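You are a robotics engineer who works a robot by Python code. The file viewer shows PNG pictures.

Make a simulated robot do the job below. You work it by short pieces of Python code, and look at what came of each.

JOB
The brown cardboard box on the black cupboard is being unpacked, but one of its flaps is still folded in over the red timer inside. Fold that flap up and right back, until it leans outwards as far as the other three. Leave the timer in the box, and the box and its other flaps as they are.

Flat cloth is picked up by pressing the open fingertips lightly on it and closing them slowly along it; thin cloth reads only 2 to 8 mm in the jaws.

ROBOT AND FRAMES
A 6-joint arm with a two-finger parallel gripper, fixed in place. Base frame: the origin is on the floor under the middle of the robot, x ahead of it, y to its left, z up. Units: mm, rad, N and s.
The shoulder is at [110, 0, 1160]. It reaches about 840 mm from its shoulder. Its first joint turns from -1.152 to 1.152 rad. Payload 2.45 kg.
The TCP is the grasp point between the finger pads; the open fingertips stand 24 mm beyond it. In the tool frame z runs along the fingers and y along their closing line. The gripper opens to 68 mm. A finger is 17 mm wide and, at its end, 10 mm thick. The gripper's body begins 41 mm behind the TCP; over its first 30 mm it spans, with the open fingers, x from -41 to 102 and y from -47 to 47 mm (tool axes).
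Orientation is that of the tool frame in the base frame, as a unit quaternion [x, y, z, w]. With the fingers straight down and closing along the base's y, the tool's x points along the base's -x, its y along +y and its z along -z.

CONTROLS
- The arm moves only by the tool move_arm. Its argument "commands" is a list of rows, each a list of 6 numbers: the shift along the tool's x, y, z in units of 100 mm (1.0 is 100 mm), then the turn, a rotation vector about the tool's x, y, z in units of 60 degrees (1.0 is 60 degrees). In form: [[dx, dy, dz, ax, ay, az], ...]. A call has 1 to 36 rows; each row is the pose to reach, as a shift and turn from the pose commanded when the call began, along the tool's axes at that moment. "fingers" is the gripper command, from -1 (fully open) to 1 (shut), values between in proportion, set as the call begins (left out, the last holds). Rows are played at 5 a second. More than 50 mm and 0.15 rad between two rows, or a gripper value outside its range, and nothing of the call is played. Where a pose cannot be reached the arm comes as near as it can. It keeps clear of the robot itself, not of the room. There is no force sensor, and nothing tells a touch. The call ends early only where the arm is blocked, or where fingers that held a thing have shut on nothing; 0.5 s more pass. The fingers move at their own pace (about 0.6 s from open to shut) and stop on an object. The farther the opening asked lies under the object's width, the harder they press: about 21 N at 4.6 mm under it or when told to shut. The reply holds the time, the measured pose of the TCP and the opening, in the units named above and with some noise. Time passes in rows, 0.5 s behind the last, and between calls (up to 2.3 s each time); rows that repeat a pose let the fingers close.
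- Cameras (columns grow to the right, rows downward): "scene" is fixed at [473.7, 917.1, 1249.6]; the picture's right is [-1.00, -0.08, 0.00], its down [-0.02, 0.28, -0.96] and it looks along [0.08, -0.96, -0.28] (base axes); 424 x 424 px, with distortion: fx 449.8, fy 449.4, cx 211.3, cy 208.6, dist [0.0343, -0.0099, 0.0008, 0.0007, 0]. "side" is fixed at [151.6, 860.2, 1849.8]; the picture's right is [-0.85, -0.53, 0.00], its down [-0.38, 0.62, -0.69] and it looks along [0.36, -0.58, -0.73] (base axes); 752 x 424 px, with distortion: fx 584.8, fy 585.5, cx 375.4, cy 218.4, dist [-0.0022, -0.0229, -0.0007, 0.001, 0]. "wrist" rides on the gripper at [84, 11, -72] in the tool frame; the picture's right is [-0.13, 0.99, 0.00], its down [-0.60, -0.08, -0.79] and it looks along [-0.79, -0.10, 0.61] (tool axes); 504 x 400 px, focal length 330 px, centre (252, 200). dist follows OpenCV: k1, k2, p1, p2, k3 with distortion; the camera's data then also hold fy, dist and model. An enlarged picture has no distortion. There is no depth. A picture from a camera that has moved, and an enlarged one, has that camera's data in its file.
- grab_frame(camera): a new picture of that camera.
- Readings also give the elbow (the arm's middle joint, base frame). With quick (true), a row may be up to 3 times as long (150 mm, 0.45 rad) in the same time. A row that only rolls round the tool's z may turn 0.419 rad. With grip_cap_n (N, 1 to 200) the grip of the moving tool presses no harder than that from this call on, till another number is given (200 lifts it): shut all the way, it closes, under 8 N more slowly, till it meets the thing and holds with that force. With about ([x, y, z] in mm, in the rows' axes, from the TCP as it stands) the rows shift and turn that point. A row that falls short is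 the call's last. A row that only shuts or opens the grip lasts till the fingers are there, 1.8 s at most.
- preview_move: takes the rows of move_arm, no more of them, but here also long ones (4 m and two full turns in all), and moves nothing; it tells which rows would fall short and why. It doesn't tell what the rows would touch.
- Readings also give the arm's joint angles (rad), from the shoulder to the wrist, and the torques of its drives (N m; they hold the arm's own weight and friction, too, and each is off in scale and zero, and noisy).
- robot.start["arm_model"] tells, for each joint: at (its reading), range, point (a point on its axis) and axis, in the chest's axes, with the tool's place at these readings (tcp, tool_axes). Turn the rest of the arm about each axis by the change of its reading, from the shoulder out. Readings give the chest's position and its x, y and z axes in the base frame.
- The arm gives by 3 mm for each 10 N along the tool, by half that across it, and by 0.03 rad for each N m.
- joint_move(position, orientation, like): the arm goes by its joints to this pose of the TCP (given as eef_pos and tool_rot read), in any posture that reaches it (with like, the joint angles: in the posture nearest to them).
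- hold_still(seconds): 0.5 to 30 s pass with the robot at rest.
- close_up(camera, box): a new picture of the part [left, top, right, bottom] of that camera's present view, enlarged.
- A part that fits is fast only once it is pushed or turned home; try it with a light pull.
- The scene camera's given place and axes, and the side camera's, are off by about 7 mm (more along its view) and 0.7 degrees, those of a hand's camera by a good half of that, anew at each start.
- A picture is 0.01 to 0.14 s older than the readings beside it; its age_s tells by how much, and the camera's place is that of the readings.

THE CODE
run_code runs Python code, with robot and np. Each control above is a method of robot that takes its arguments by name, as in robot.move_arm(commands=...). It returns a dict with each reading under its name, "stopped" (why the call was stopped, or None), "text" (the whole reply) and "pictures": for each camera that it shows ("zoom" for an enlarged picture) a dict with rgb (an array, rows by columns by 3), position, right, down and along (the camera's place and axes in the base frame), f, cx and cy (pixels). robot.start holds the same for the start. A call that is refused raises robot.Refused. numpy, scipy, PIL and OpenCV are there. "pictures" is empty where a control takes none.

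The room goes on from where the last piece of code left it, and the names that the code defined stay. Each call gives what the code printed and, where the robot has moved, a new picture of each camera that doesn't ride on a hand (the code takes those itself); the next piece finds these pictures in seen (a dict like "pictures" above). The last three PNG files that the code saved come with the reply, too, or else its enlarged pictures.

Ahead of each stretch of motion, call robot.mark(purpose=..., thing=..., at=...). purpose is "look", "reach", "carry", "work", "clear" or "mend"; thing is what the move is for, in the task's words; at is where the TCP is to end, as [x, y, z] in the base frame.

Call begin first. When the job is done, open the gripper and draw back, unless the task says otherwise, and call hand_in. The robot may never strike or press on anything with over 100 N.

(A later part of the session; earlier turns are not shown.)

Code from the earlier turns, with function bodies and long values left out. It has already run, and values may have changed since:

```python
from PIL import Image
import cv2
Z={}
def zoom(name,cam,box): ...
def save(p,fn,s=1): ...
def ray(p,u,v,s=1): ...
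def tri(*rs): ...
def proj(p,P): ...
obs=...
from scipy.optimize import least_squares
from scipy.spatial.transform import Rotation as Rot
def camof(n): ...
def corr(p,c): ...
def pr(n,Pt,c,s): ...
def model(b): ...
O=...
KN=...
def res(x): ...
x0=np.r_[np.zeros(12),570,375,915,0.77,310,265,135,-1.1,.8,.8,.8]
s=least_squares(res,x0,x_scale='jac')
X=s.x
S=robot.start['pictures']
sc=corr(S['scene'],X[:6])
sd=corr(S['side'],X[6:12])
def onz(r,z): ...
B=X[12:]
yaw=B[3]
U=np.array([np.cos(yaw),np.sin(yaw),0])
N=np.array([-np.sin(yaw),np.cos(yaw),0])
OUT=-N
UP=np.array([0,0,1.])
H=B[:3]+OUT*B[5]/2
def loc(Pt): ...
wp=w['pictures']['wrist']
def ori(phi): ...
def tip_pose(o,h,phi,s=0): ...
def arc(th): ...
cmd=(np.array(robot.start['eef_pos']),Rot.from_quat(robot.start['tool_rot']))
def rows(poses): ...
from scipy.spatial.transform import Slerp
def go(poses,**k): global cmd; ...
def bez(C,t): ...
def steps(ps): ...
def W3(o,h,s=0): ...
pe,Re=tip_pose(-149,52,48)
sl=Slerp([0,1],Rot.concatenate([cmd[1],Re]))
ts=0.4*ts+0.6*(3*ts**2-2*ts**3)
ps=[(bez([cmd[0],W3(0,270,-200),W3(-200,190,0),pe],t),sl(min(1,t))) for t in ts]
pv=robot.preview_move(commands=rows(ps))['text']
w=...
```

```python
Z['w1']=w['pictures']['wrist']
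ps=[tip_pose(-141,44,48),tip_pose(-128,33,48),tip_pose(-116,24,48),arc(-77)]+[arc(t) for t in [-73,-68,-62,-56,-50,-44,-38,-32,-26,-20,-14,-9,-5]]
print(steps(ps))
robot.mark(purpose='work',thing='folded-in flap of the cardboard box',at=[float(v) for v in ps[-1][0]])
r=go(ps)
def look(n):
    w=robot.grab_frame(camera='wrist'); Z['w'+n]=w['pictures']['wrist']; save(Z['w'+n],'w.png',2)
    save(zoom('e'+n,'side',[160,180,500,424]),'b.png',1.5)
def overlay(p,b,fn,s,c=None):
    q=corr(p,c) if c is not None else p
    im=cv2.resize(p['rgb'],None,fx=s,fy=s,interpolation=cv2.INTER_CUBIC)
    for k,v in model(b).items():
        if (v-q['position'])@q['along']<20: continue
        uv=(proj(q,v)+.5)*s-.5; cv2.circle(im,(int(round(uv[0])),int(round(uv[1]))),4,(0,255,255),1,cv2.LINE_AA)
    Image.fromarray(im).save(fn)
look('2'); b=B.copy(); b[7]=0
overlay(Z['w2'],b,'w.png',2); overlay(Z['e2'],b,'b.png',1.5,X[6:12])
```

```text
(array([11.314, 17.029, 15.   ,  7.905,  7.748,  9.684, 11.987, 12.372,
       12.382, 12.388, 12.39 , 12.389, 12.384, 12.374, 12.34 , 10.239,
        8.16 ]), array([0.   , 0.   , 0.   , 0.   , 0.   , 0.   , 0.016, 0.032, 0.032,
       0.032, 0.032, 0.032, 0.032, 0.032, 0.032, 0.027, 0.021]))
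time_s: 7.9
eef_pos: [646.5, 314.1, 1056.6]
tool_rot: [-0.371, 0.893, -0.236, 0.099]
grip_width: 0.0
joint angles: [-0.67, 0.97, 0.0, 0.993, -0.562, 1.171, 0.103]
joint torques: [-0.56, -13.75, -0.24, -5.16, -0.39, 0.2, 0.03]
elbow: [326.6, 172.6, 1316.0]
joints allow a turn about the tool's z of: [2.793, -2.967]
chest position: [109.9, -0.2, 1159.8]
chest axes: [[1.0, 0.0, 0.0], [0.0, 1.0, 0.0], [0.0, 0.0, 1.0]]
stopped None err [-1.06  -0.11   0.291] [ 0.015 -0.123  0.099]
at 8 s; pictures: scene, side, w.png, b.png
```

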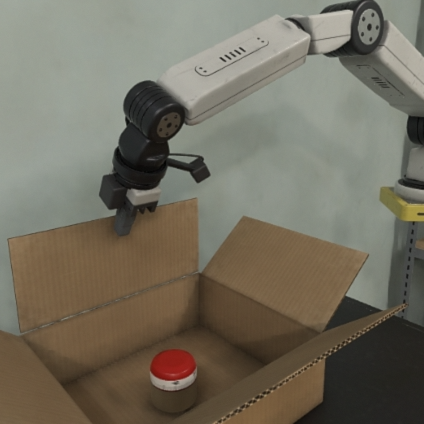

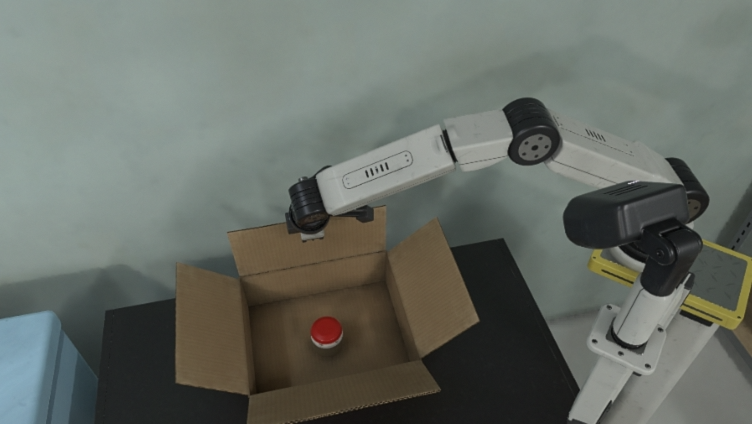

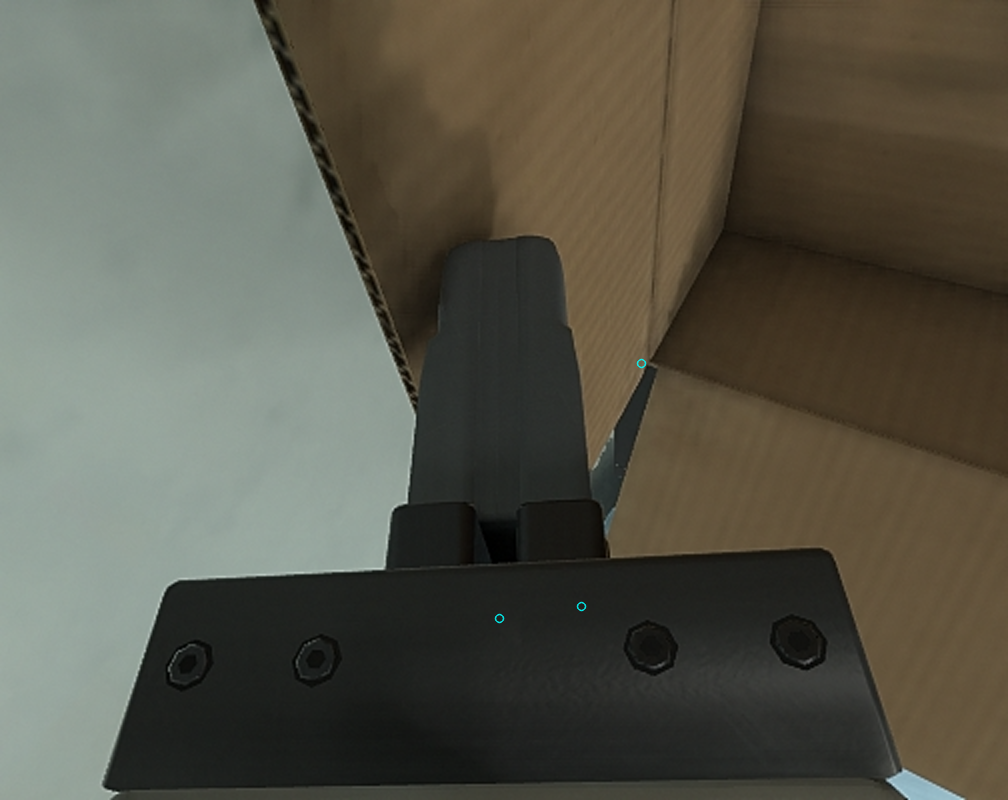

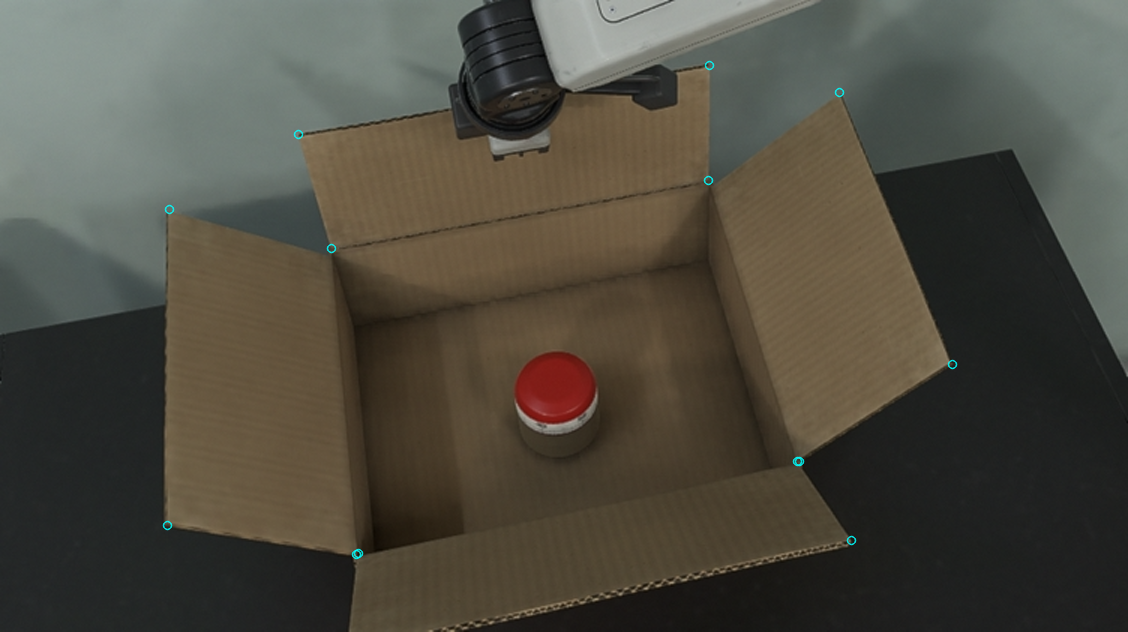

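```python
ps=[arc(t) for t in [-1,5,12,19,26,33,40,47,53,59,63,66]]
robot.mark(purpose='work',thing='folded-in flap of the cardboard box',at=[float(v) for v in ps[-1][0]])
r=go(ps)
look('3'); b=B.copy(); b[7]=np.radians(68)
overlay(Z['w3'],b,'w.png',2); overlay(Z['e3'],b,'b.png',1.5,X[6:12])
overlay(zoom('f3','scene',[0,170,254,424]),b,'a.png',2,X[:6])
```

```text
time_s: 10.7
eef_pos: [729.5, 232.2, 998.8]
tool_rot: [-0.382, 0.921, -0.066, 0.029]
grip_width: 0.0
joint angles: [-0.394, 1.271, 0.0, 0.536, -0.138, 1.279, -0.356]
joint torques: [-1.84, -8.9, -0.13, -2.91, 0.72, -0.01, -0.03]
elbow: [395.2, 119.7, 1224.8]
joints allow a turn about the tool's z of: [3.316, -2.618]
chest position: [109.8, -0.3, 1159.8]
chest axes: [[1.0, 0.0, 0.0001], [0.0, 1.0, 0.0001], [-0.0001, -0.0001, 1.0]]
stopped None err [ 1.01  -1.217  6.35 ] [-0.235 -0.478  0.018]
at 11 s; pictures: scene, side, w.png, b.png, a.png
```

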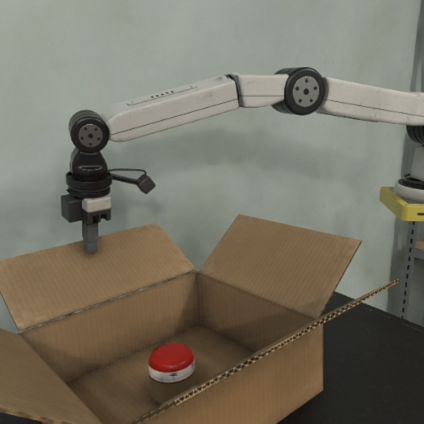

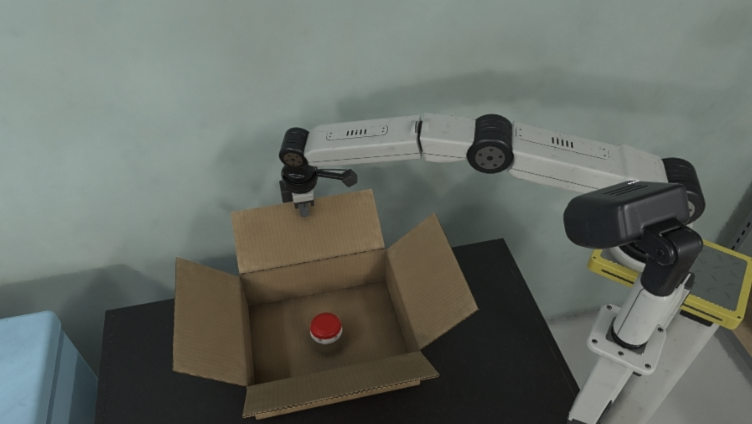

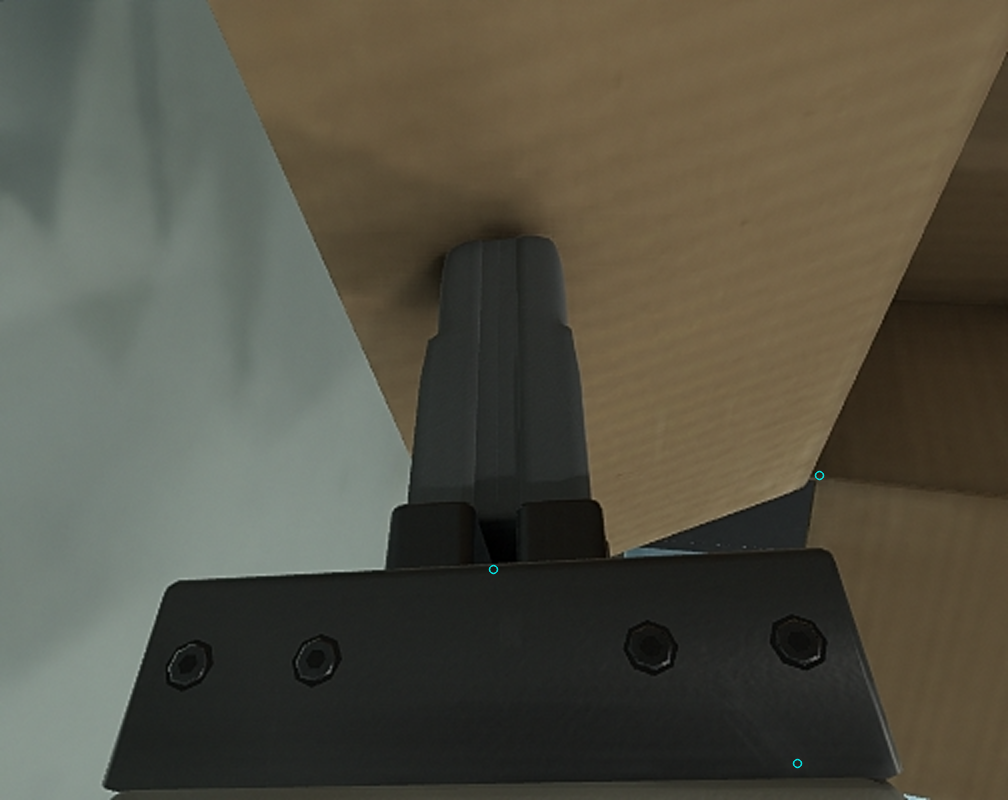

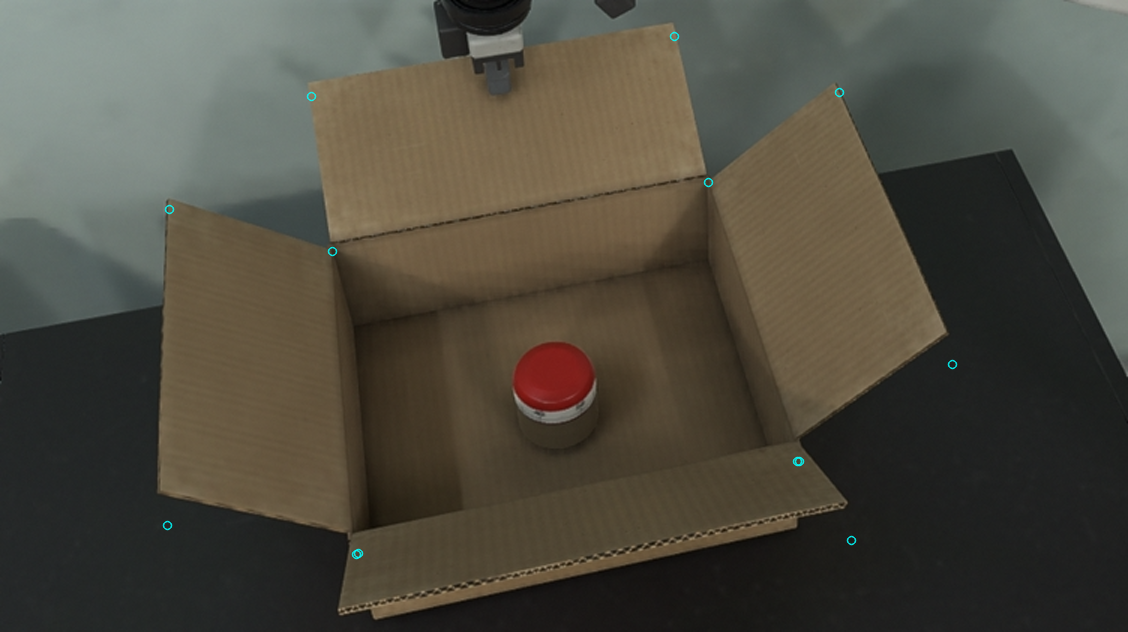

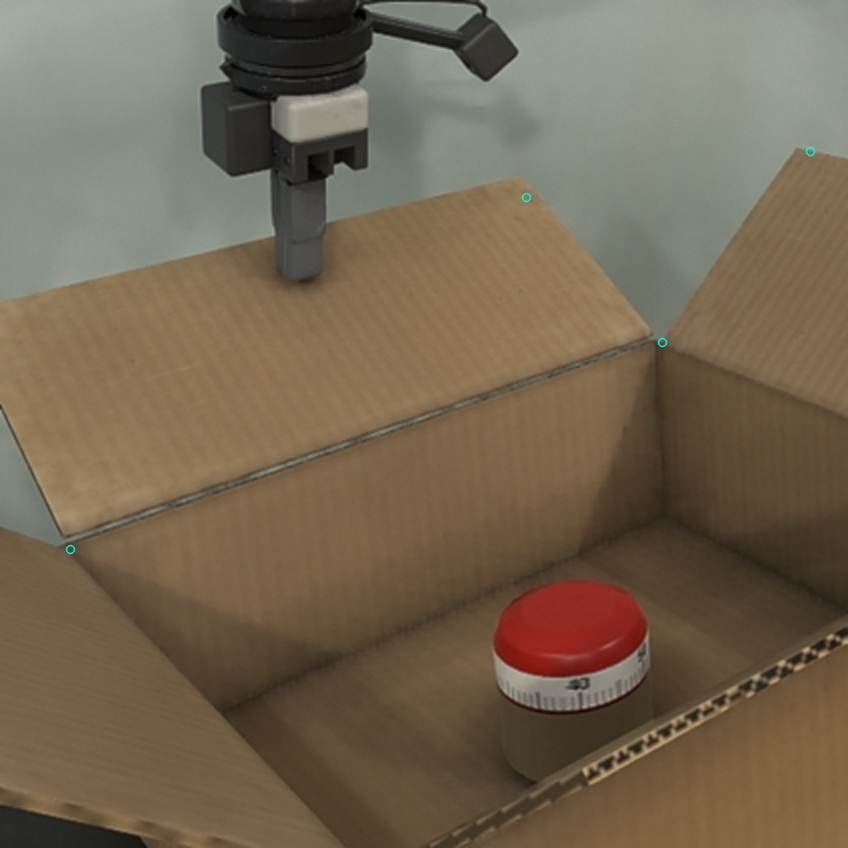

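```python
ps=[arc(t) for t in [64.5,63,61.5,60,58.7,57.5,56.3,55,53,50,46,42,38,35]]
robot.mark(purpose='clear',thing='flap of the cardboard box',at=[float(v) for v in ps[-1][0]])
r=go(ps)
look('4'); b=B.copy(); b[7]=np.radians(50)
overlay(Z['w4'],b,'w.png',2); overlay(Z['e4'],b,'b.png',1.5,X[6:12])
overlay(zoom('f4','scene',[0,170,254,424]),b,'a.png',2,X[:6])
```

```text
time_s: 13.9
eef_pos: [701.3, 261.8, 1037.1]
tool_rot: [-0.378, 0.913, -0.14, 0.058]
grip_width: 0.0
joint angles: [-0.494, 1.082, 0.0, 0.799, -0.314, 1.189, -0.185]
joint torques: [-0.08, -13.23, -0.06, -5.95, -0.15, 0.13, -0.02]
elbow: [367.5, 139.8, 1281.2]
joints allow a turn about the tool's z of: [3.142, -2.793]
chest position: [109.9, -0.2, 1159.8]
chest axes: [[1.0, 0.0, 0.0], [0.0, 1.0, 0.0], [0.0, 0.0, 1.0]]
stopped None err [0.051 1.189 0.407] [-0.104 -0.11  -0.067]
at 14 s; pictures: scene, side, w.png, b.png, a.png
```

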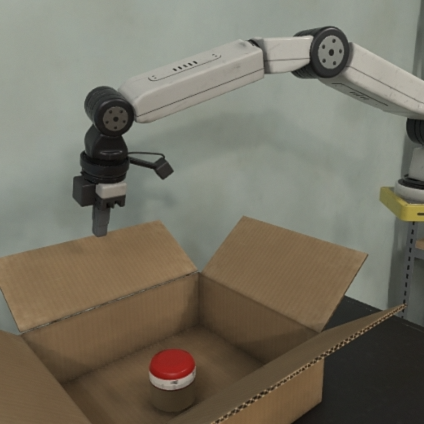

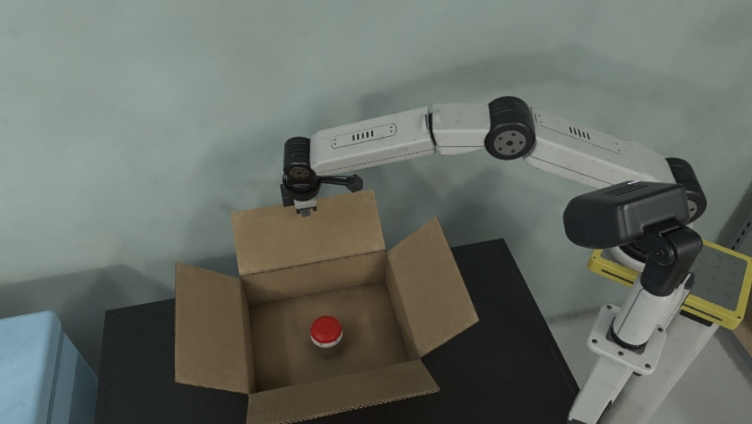

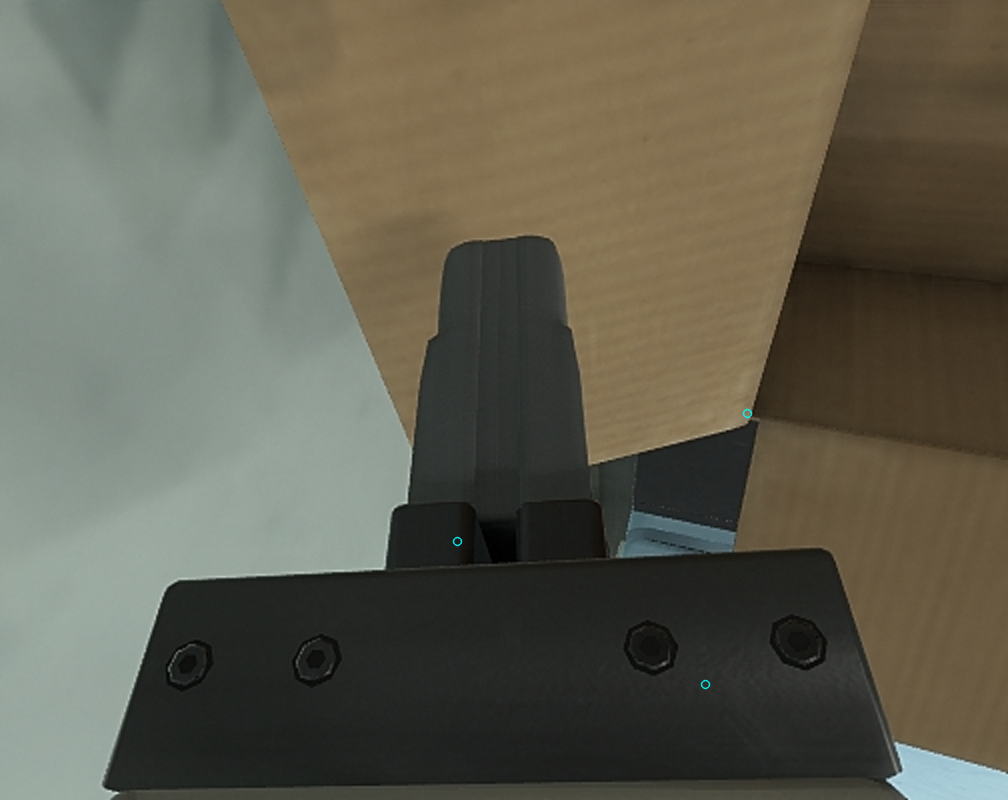

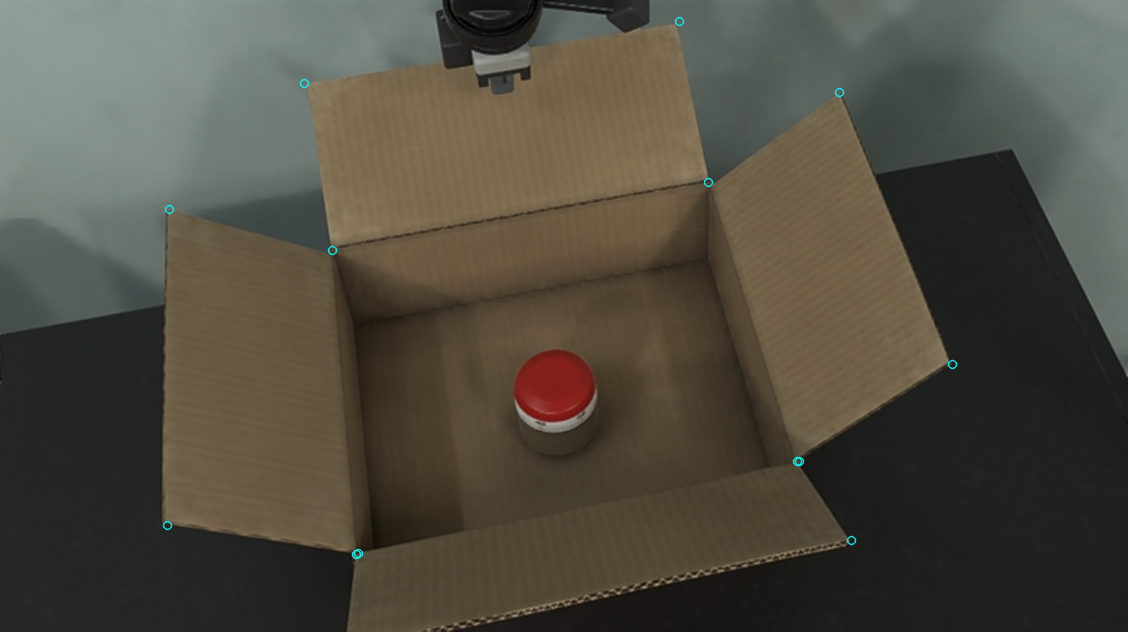

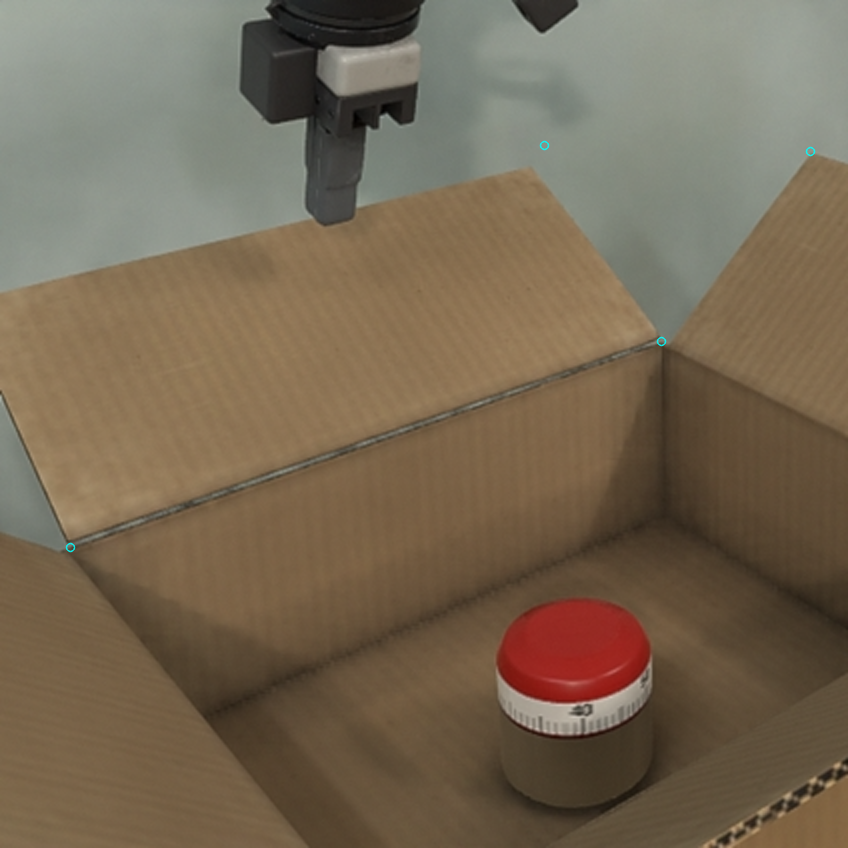

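```python
save(zoom('g1','scene',[140,190,260,310]),'a.png',2)
save(zoom('g2','side',[310,180,470,270]),'b.png',1.5)
save(zoom('g3','side',[160,200,320,290]),'c.png',1.5)
```

```text
at 14 s; pictures: a.png, b.png, c.png
```

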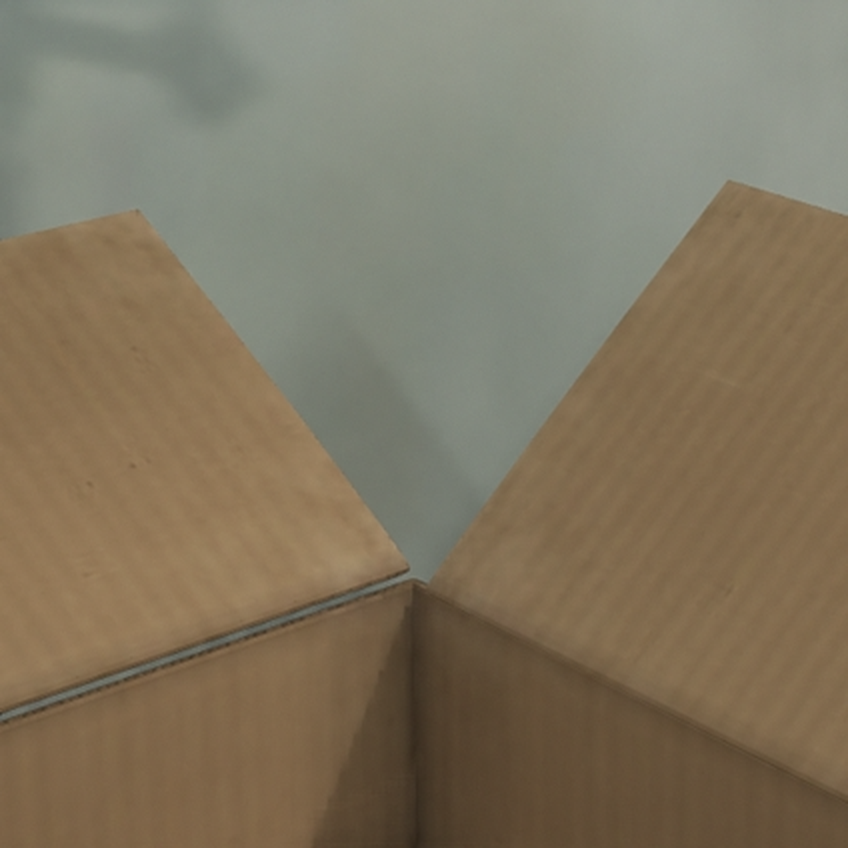

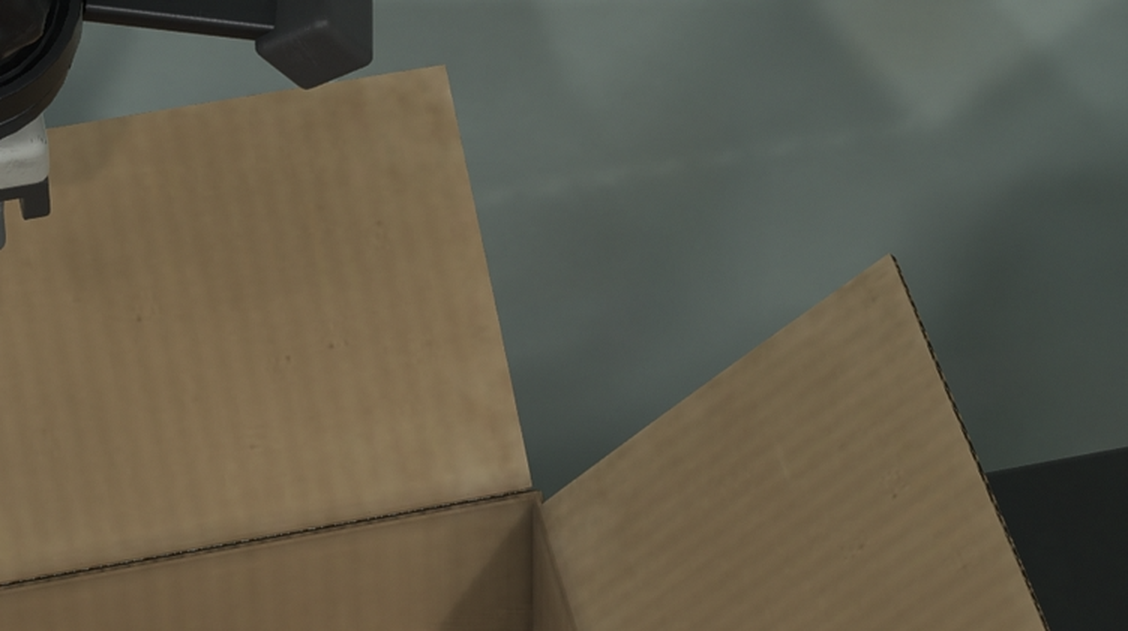

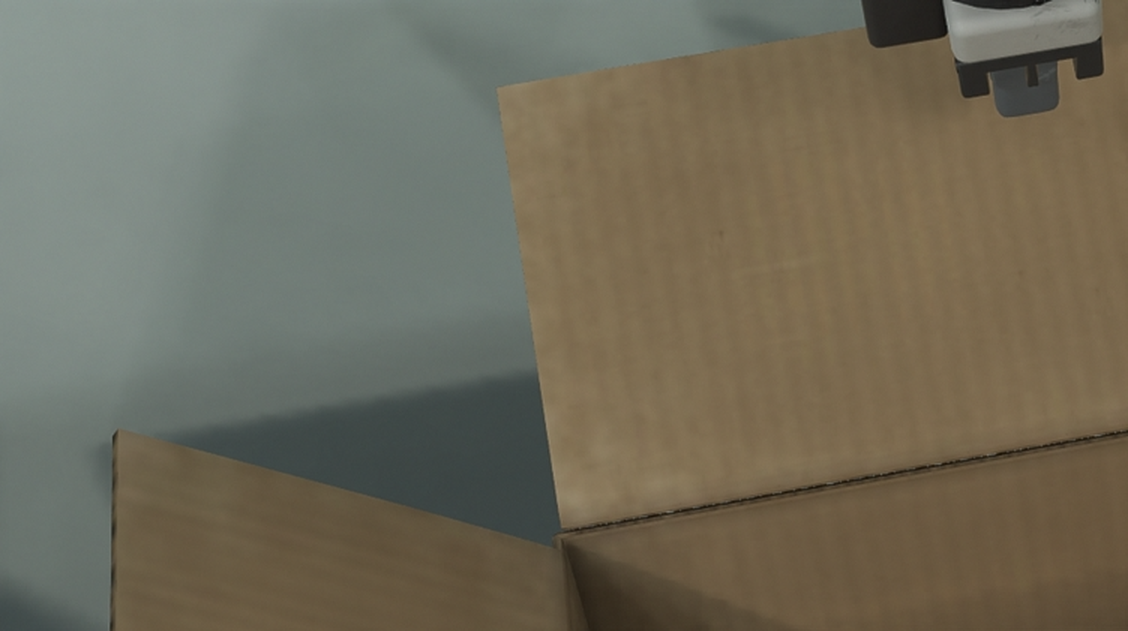

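```python
def T(a,b): return tri(ray(corr(Z[a[0]],X[:6]),a[1],a[2],2),ray(corr(Z[b[0]],X[6:12]),b[1],b[2],1.5))
def lean(name,t,h):
    d=t[0]-h[0]; print(name,loc(t[0]),t[1],loc(h[0]),h[1],'len',np.linalg.norm(d).round(1),'lean',np.degrees(np.arccos(d[2]/np.linalg.norm(d))).round(1))
lean('T',T(('g1',138,209),('g2',444,65)),T(('g1',408,568),('g2',531,487)))
lean('R',T(('g1',729,180),('g2',890,254)),T(('g1',428,585),('g2',542,503)))
lean('R0',T(('s2',487,96),('d2',909,72)),T(('s2',156,655),('d2',497,340)))
lean('N0',T(('s2',755,440),('d2',638,555)),T(('s2',160,654),('d2',499,348)))
```

```text
T [ 116.014   66.634 -150.215] [0.1, 0.1] [   2.16     0.467 -149.916] [0.1, 0.1] len 131.7 lean 59.8
R [  -3.497   80.747 -253.223] [0.1, 0.1] [  -1.85    -3.328 -152.548] [0.3, 0.3] len 131.2 lean 50.1
R0 [-255.867   82.103 -251.917] [0.3, 0.3] [-256.52    -3.305 -151.728] [0.1, 0.1] len 131.7 lean 49.6
N0 [-363.068   84.009 -149.654] [0.3, 0.3] [-258.468   -2.519 -151.276] [0.8, 0.8] len 135.8 lean 50.4
at 14 s; pictures: none, as the robot has not moved
```

```python
for u,v in ((222,0),(411,446)): print('edge by wrist camera',loc(onz(ray(Z['w4'],u,v,2),H[2]+66.6)))
def pad(o,h,phi=-12,depth=17):
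    f=np.radians(phi); return np.array([o,h])+depth*np.array([np.sin(f),-np.cos(f)])-34*np.array([np.cos(f),np.sin(f)])
def edge(a): a=np.radians(a+0.9); return 3+131.7*np.sin(a),-1+131.7*np.cos(a)
c0=loc(cmd[0]+cmd[1].apply([0,0,24]))[:2]; c1=pad(127,61)
ps=[tip_pose(*bez([c0,(76,97),(97,95),c1],t),17.3+(-12-17.3)*t) for t in np.linspace(0,1,10)[1:]]
ps+=[tip_pose(*pad(122,60),-12)]+[tip_pose(*pad(*edge(a)),-12) for a in (59.5,57,54.5,52.5,51)]
print(steps(ps)); print(np.array([loc(p+R.apply([0,-34,24])) for p,R in ps]))
pv=robot.preview_move(commands=rows(ps))['text']; print(pv)
```

```text
edge by wrist camera [116.889  66.6   -38.402]
edge by wrist camera [118.295  66.6   112.425]
(array([ 6.966,  6.785,  6.49 ,  6.253,  6.329,  6.997,  8.405, 10.527,
       13.268,  5.099,  6.046,  5.746,  5.746,  4.597,  3.448]), array([0.057, 0.057, 0.057, 0.057, 0.057, 0.057, 0.057, 0.057, 0.057,
       0.   , 0.   , 0.   , 0.   , 0.   , 0.   ]))
[[ 99.556  98.747  -0.   ]
 [105.182  98.363  -0.   ]
 [110.622  96.636   0.   ]
 [115.591  93.321  -0.   ]
 [119.805  88.175  -0.   ]
 [122.983  80.951  -0.   ]
 [124.84   71.406  -0.   ]
 [125.095  59.294  -0.   ]
 [123.466  44.371   0.   ]
 [118.466  43.371   0.   ]
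 [113.978  47.424   0.   ]
 [111.031  52.357   0.   ]
 [107.873  57.157   0.   ]
 [105.197  60.894   0.   ]
 [103.105  63.635   0.   ]]
would fall short: row 7, 8, 9, 10, 11, 12, 13, 14, 15 (row 7: the arm is stretched; short by 9.0 mm and 0.052 rad; no clear posture reaches the last pose from here; it does with the tool turned by [0.367, -0.367, -0.105] rad about the base axes)
at 14 s; pictures: scene, side
```

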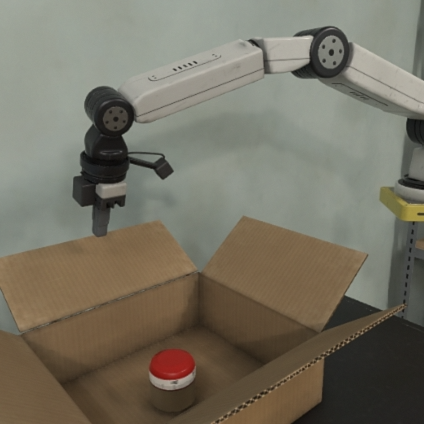

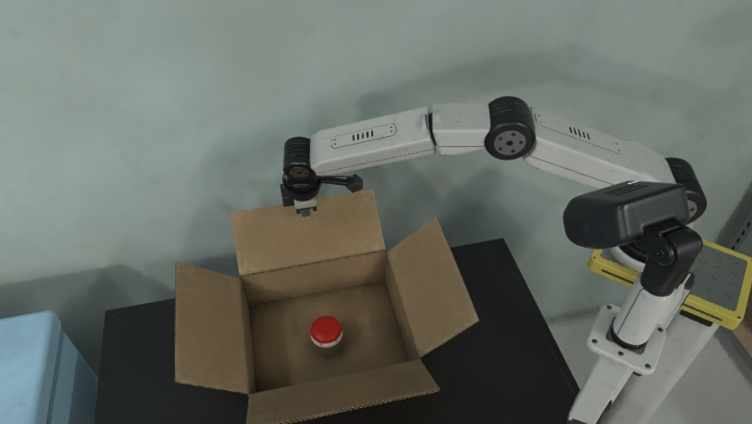

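```python
s0=-45; c1=pad(128,61)
ps=[tip_pose(*bez([c0,(76,97),(98,95),c1],t),17.3+(-12-17.3)*t,s0*(3*t*t-2*t**3)) for t in np.linspace(0,1,10)[1:]]
ps+=[tip_pose(*pad(123,60),-12,s0)]+[tip_pose(*pad(*edge(a)),-12,s0) for a in (59.5,57,54.5,52.7,51.5)]
pv=robot.preview_move(commands=rows(ps))['text']; print(pv)
if 'every row' in pv:
    robot.mark(purpose='mend',thing='flap of the cardboard box',at=[float(v) for v in ps[-1][0]])
    r=go(ps,fingers=-1)
    w=robot.grab_frame(camera='wrist'); Z['w5']=w['pictures']['wrist']; save(Z['w5'],'w.png',2)
    save(zoom('h1','scene',[140,190,260,310]),'a.png',2)
    save(zoom('h2','side',[310,180,470,270]),'b.png',1.5)
```

```text
every row is in reach
time_s: 17.2
eef_pos: [684.8, 214.1, 1019.0]
tool_rot: [-0.381, 0.919, 0.095, -0.039]
grip_width: 68.2
joint angles: [-0.305, 1.101, 0.0, 0.801, 0.188, 1.339, -0.534]
joint torques: [-0.21, -13.61, 0.03, -5.83, 0.23, 0.22, 0.02]
elbow: [392.6, 86.5, 1278.3]
joints allow a turn about the tool's z of: [3.491, -2.443]
chest position: [109.9, -0.2, 1159.8]
chest axes: [[1.0, 0.0, 0.0], [0.0, 1.0, 0.0], [0.0, 0.0, 1.0]]
stopped None err [ 0.404  0.25  -0.126] [-0.122 -0.179 -0.017]
at 17 s; pictures: scene, side, w.png, a.png, b.png
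```

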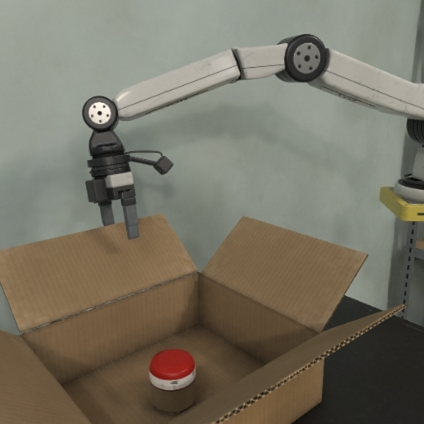

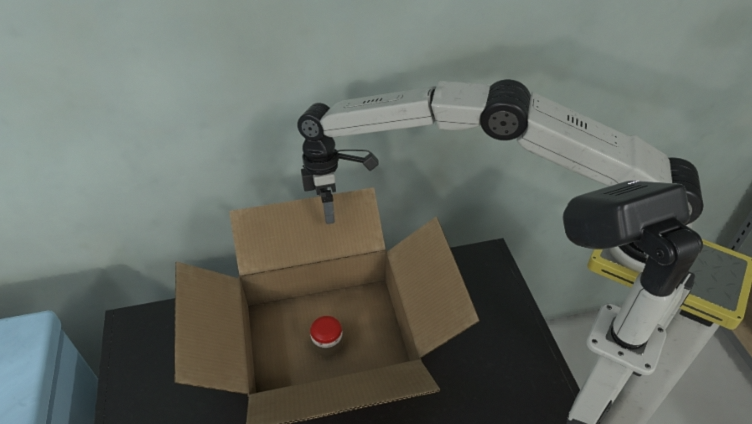

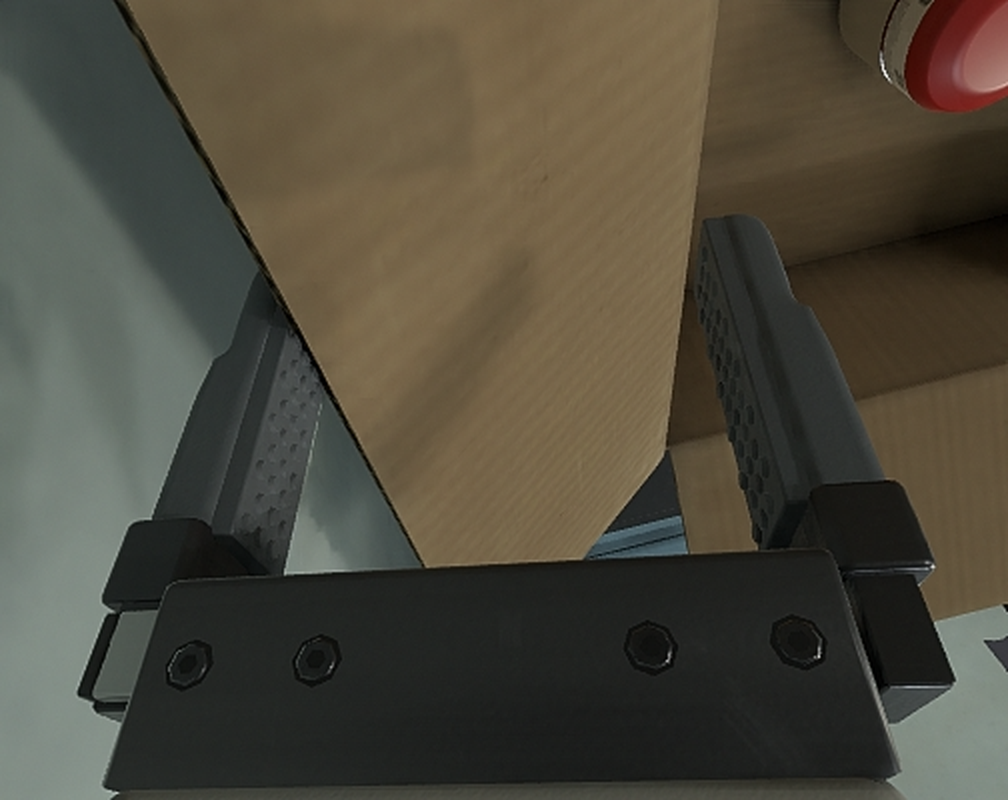

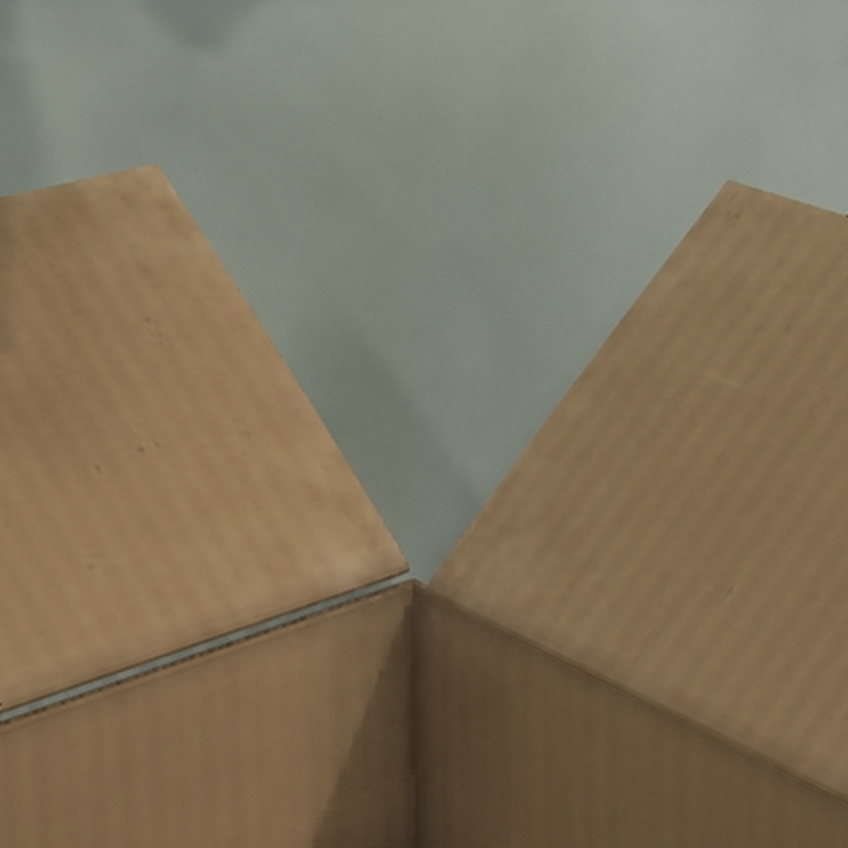

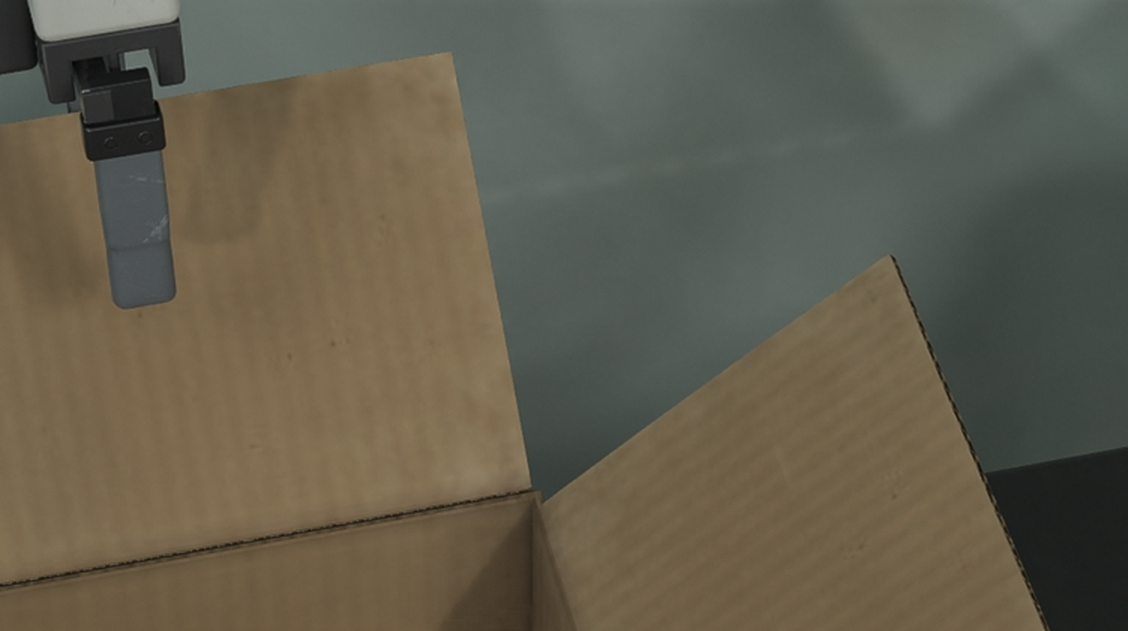

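```python
t_,h_=T(('h1',158,165),('h2',451,52)),T(('h1',408,568),('h2',531,488))
lean('T',t_,h_); d=t_[0]-h_[0]; a=np.degrees(np.arccos(d[2]/np.linalg.norm(d)))
c=loc(cmd[0]+cmd[1].apply([0,0,24]))
ts=np.linspace(0,1,11)[1:]; ts=0.5*ts+0.5*(3*ts**2-2*ts**3)
ps=[]
for t in ts:
    q=bez([c,c+[22,8,0],c+[18,90,-25],c+[0,150,-100]],t); ps.append(tip_pose(q[0],q[1],-12*(1-t),q[2]))
print(np.array([loc(p+R.apply([0,-34,24])) for p,R in ps]),steps(ps))
pv=robot.preview_move(commands=rows(ps))['text']; print(pv)
if 'every row' in pv and 49<a<54:
    robot.mark(purpose='clear',thing='flap of the cardboard box',at=[float(v) for v in ps[-1][0]])
    r=go(ps)
    save(zoom('i1','scene',[140,190,260,310]),'a.png',2)
    b=B.copy(); b[7]=np.radians(a); overlay(zoom('i2','side',[160,180,500,424]),b,'b.png',1.5,X[6:12])
```

```text
T [ 106.073   81.106 -150.374] [0.2, 0.2] [   1.809    0.574 -149.755] [0.2, 0.2] len 131.7 lean 52.3
[[ 107.809   65.594  -45.314]
 [ 112.29    72.23   -46.821]
 [ 116.185   83.855  -50.422]
 [ 118.69   100.672  -56.932]
 [ 119.367  121.743  -66.875]
 [ 118.176  145.214  -80.277]
 [ 115.434  168.776  -96.505]
 [ 111.731  190.167 -114.178]
 [ 107.831  207.576 -131.208]
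 [ 104.553  219.797 -145.   ]] (array([ 4.379,  7.413, 11.992, 17.432, 22.574, 26.386, 28.16 , 27.52 ,
       24.31 , 18.484]), array([0.013, 0.018, 0.022, 0.025, 0.026, 0.026, 0.025, 0.022, 0.018,
       0.013]))
every row is in reach
time_s: 19.6
eef_pos: [608.5, 146.8, 1171.1]
tool_rot: [-0.383, 0.924, 0.001, 0.001]
grip_width: 68.2
joint angles: [-0.284, 0.524, 0.0, 1.344, 0.0, 1.272, -0.501]
joint torques: [0.17, -9.8, -0.25, -6.04, 0.01, 0.15, -0.03]
elbow: [287.2, 52.1, 1420.5]
joints allow a turn about the tool's z of: [3.491, -2.443]
chest position: [109.9, -0.2, 1159.8]
chest axes: [[1.0, 0.0, 0.0], [0.0, 1.0, 0.0], [0.0, 0.0, 1.0]]
stopped None err [-1.714  0.195  1.449] [ 0.15  -0.062 -0.02 ]
at 20 s; pictures: scene, side, a.png, b.png
```

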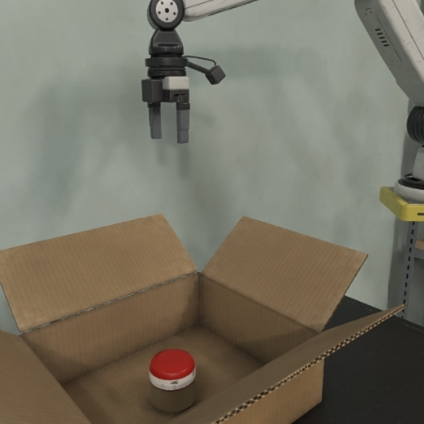

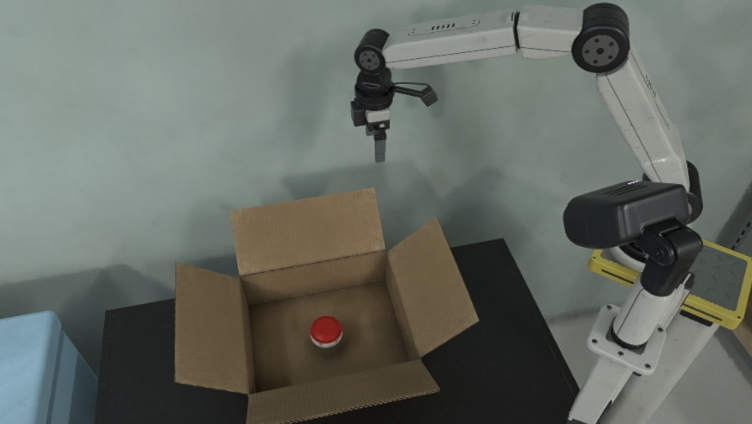

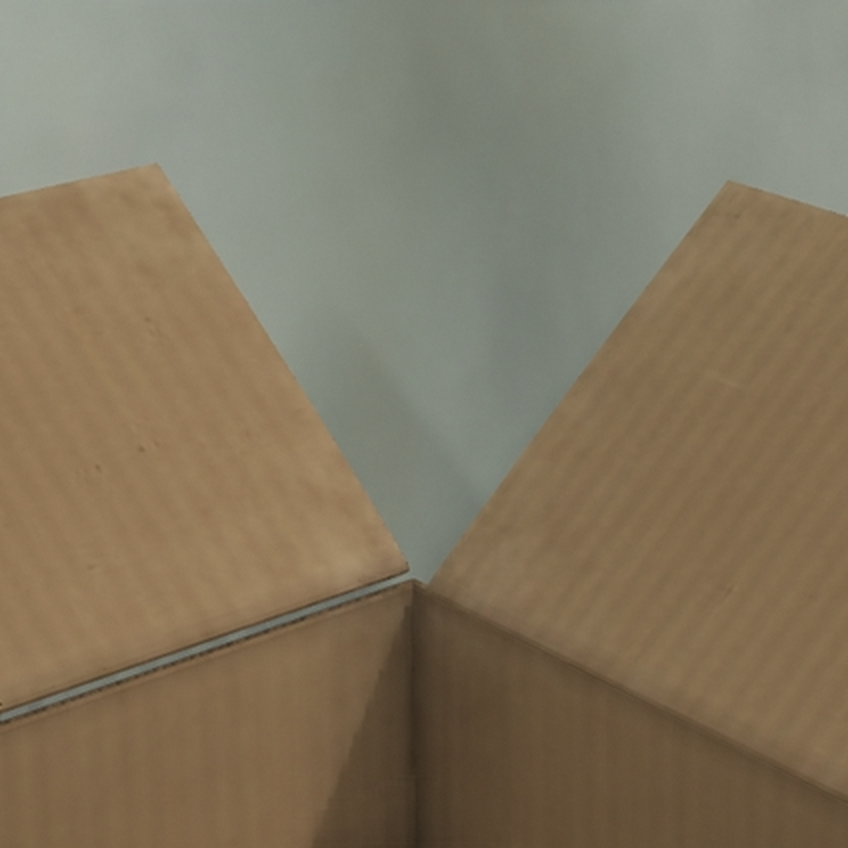

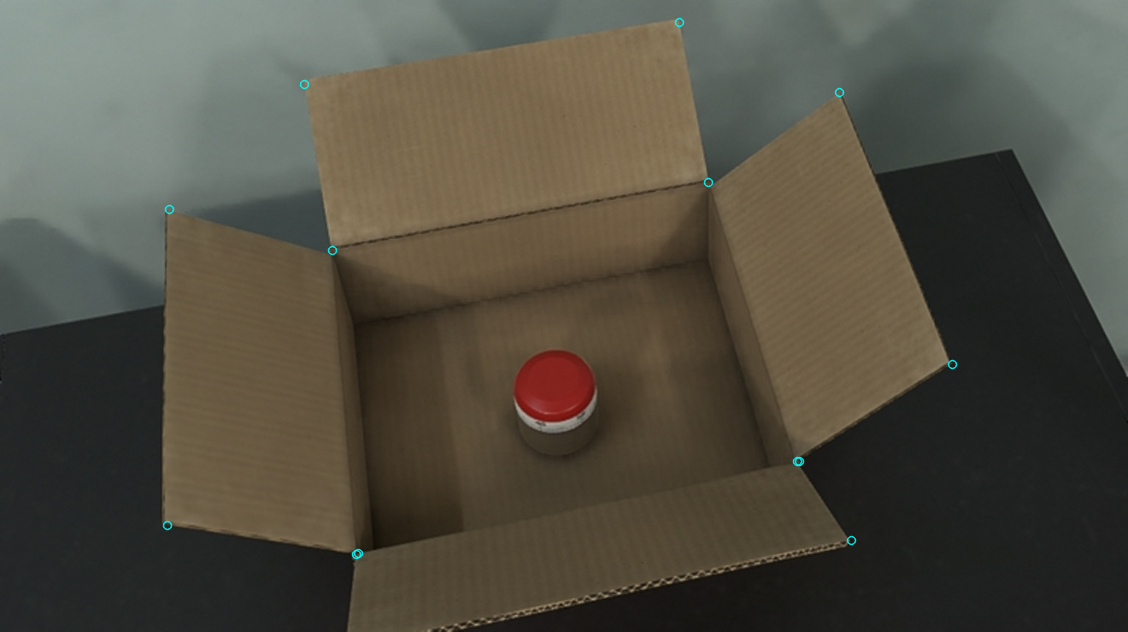

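Request:
hand_in()

```text
Handed in.
```

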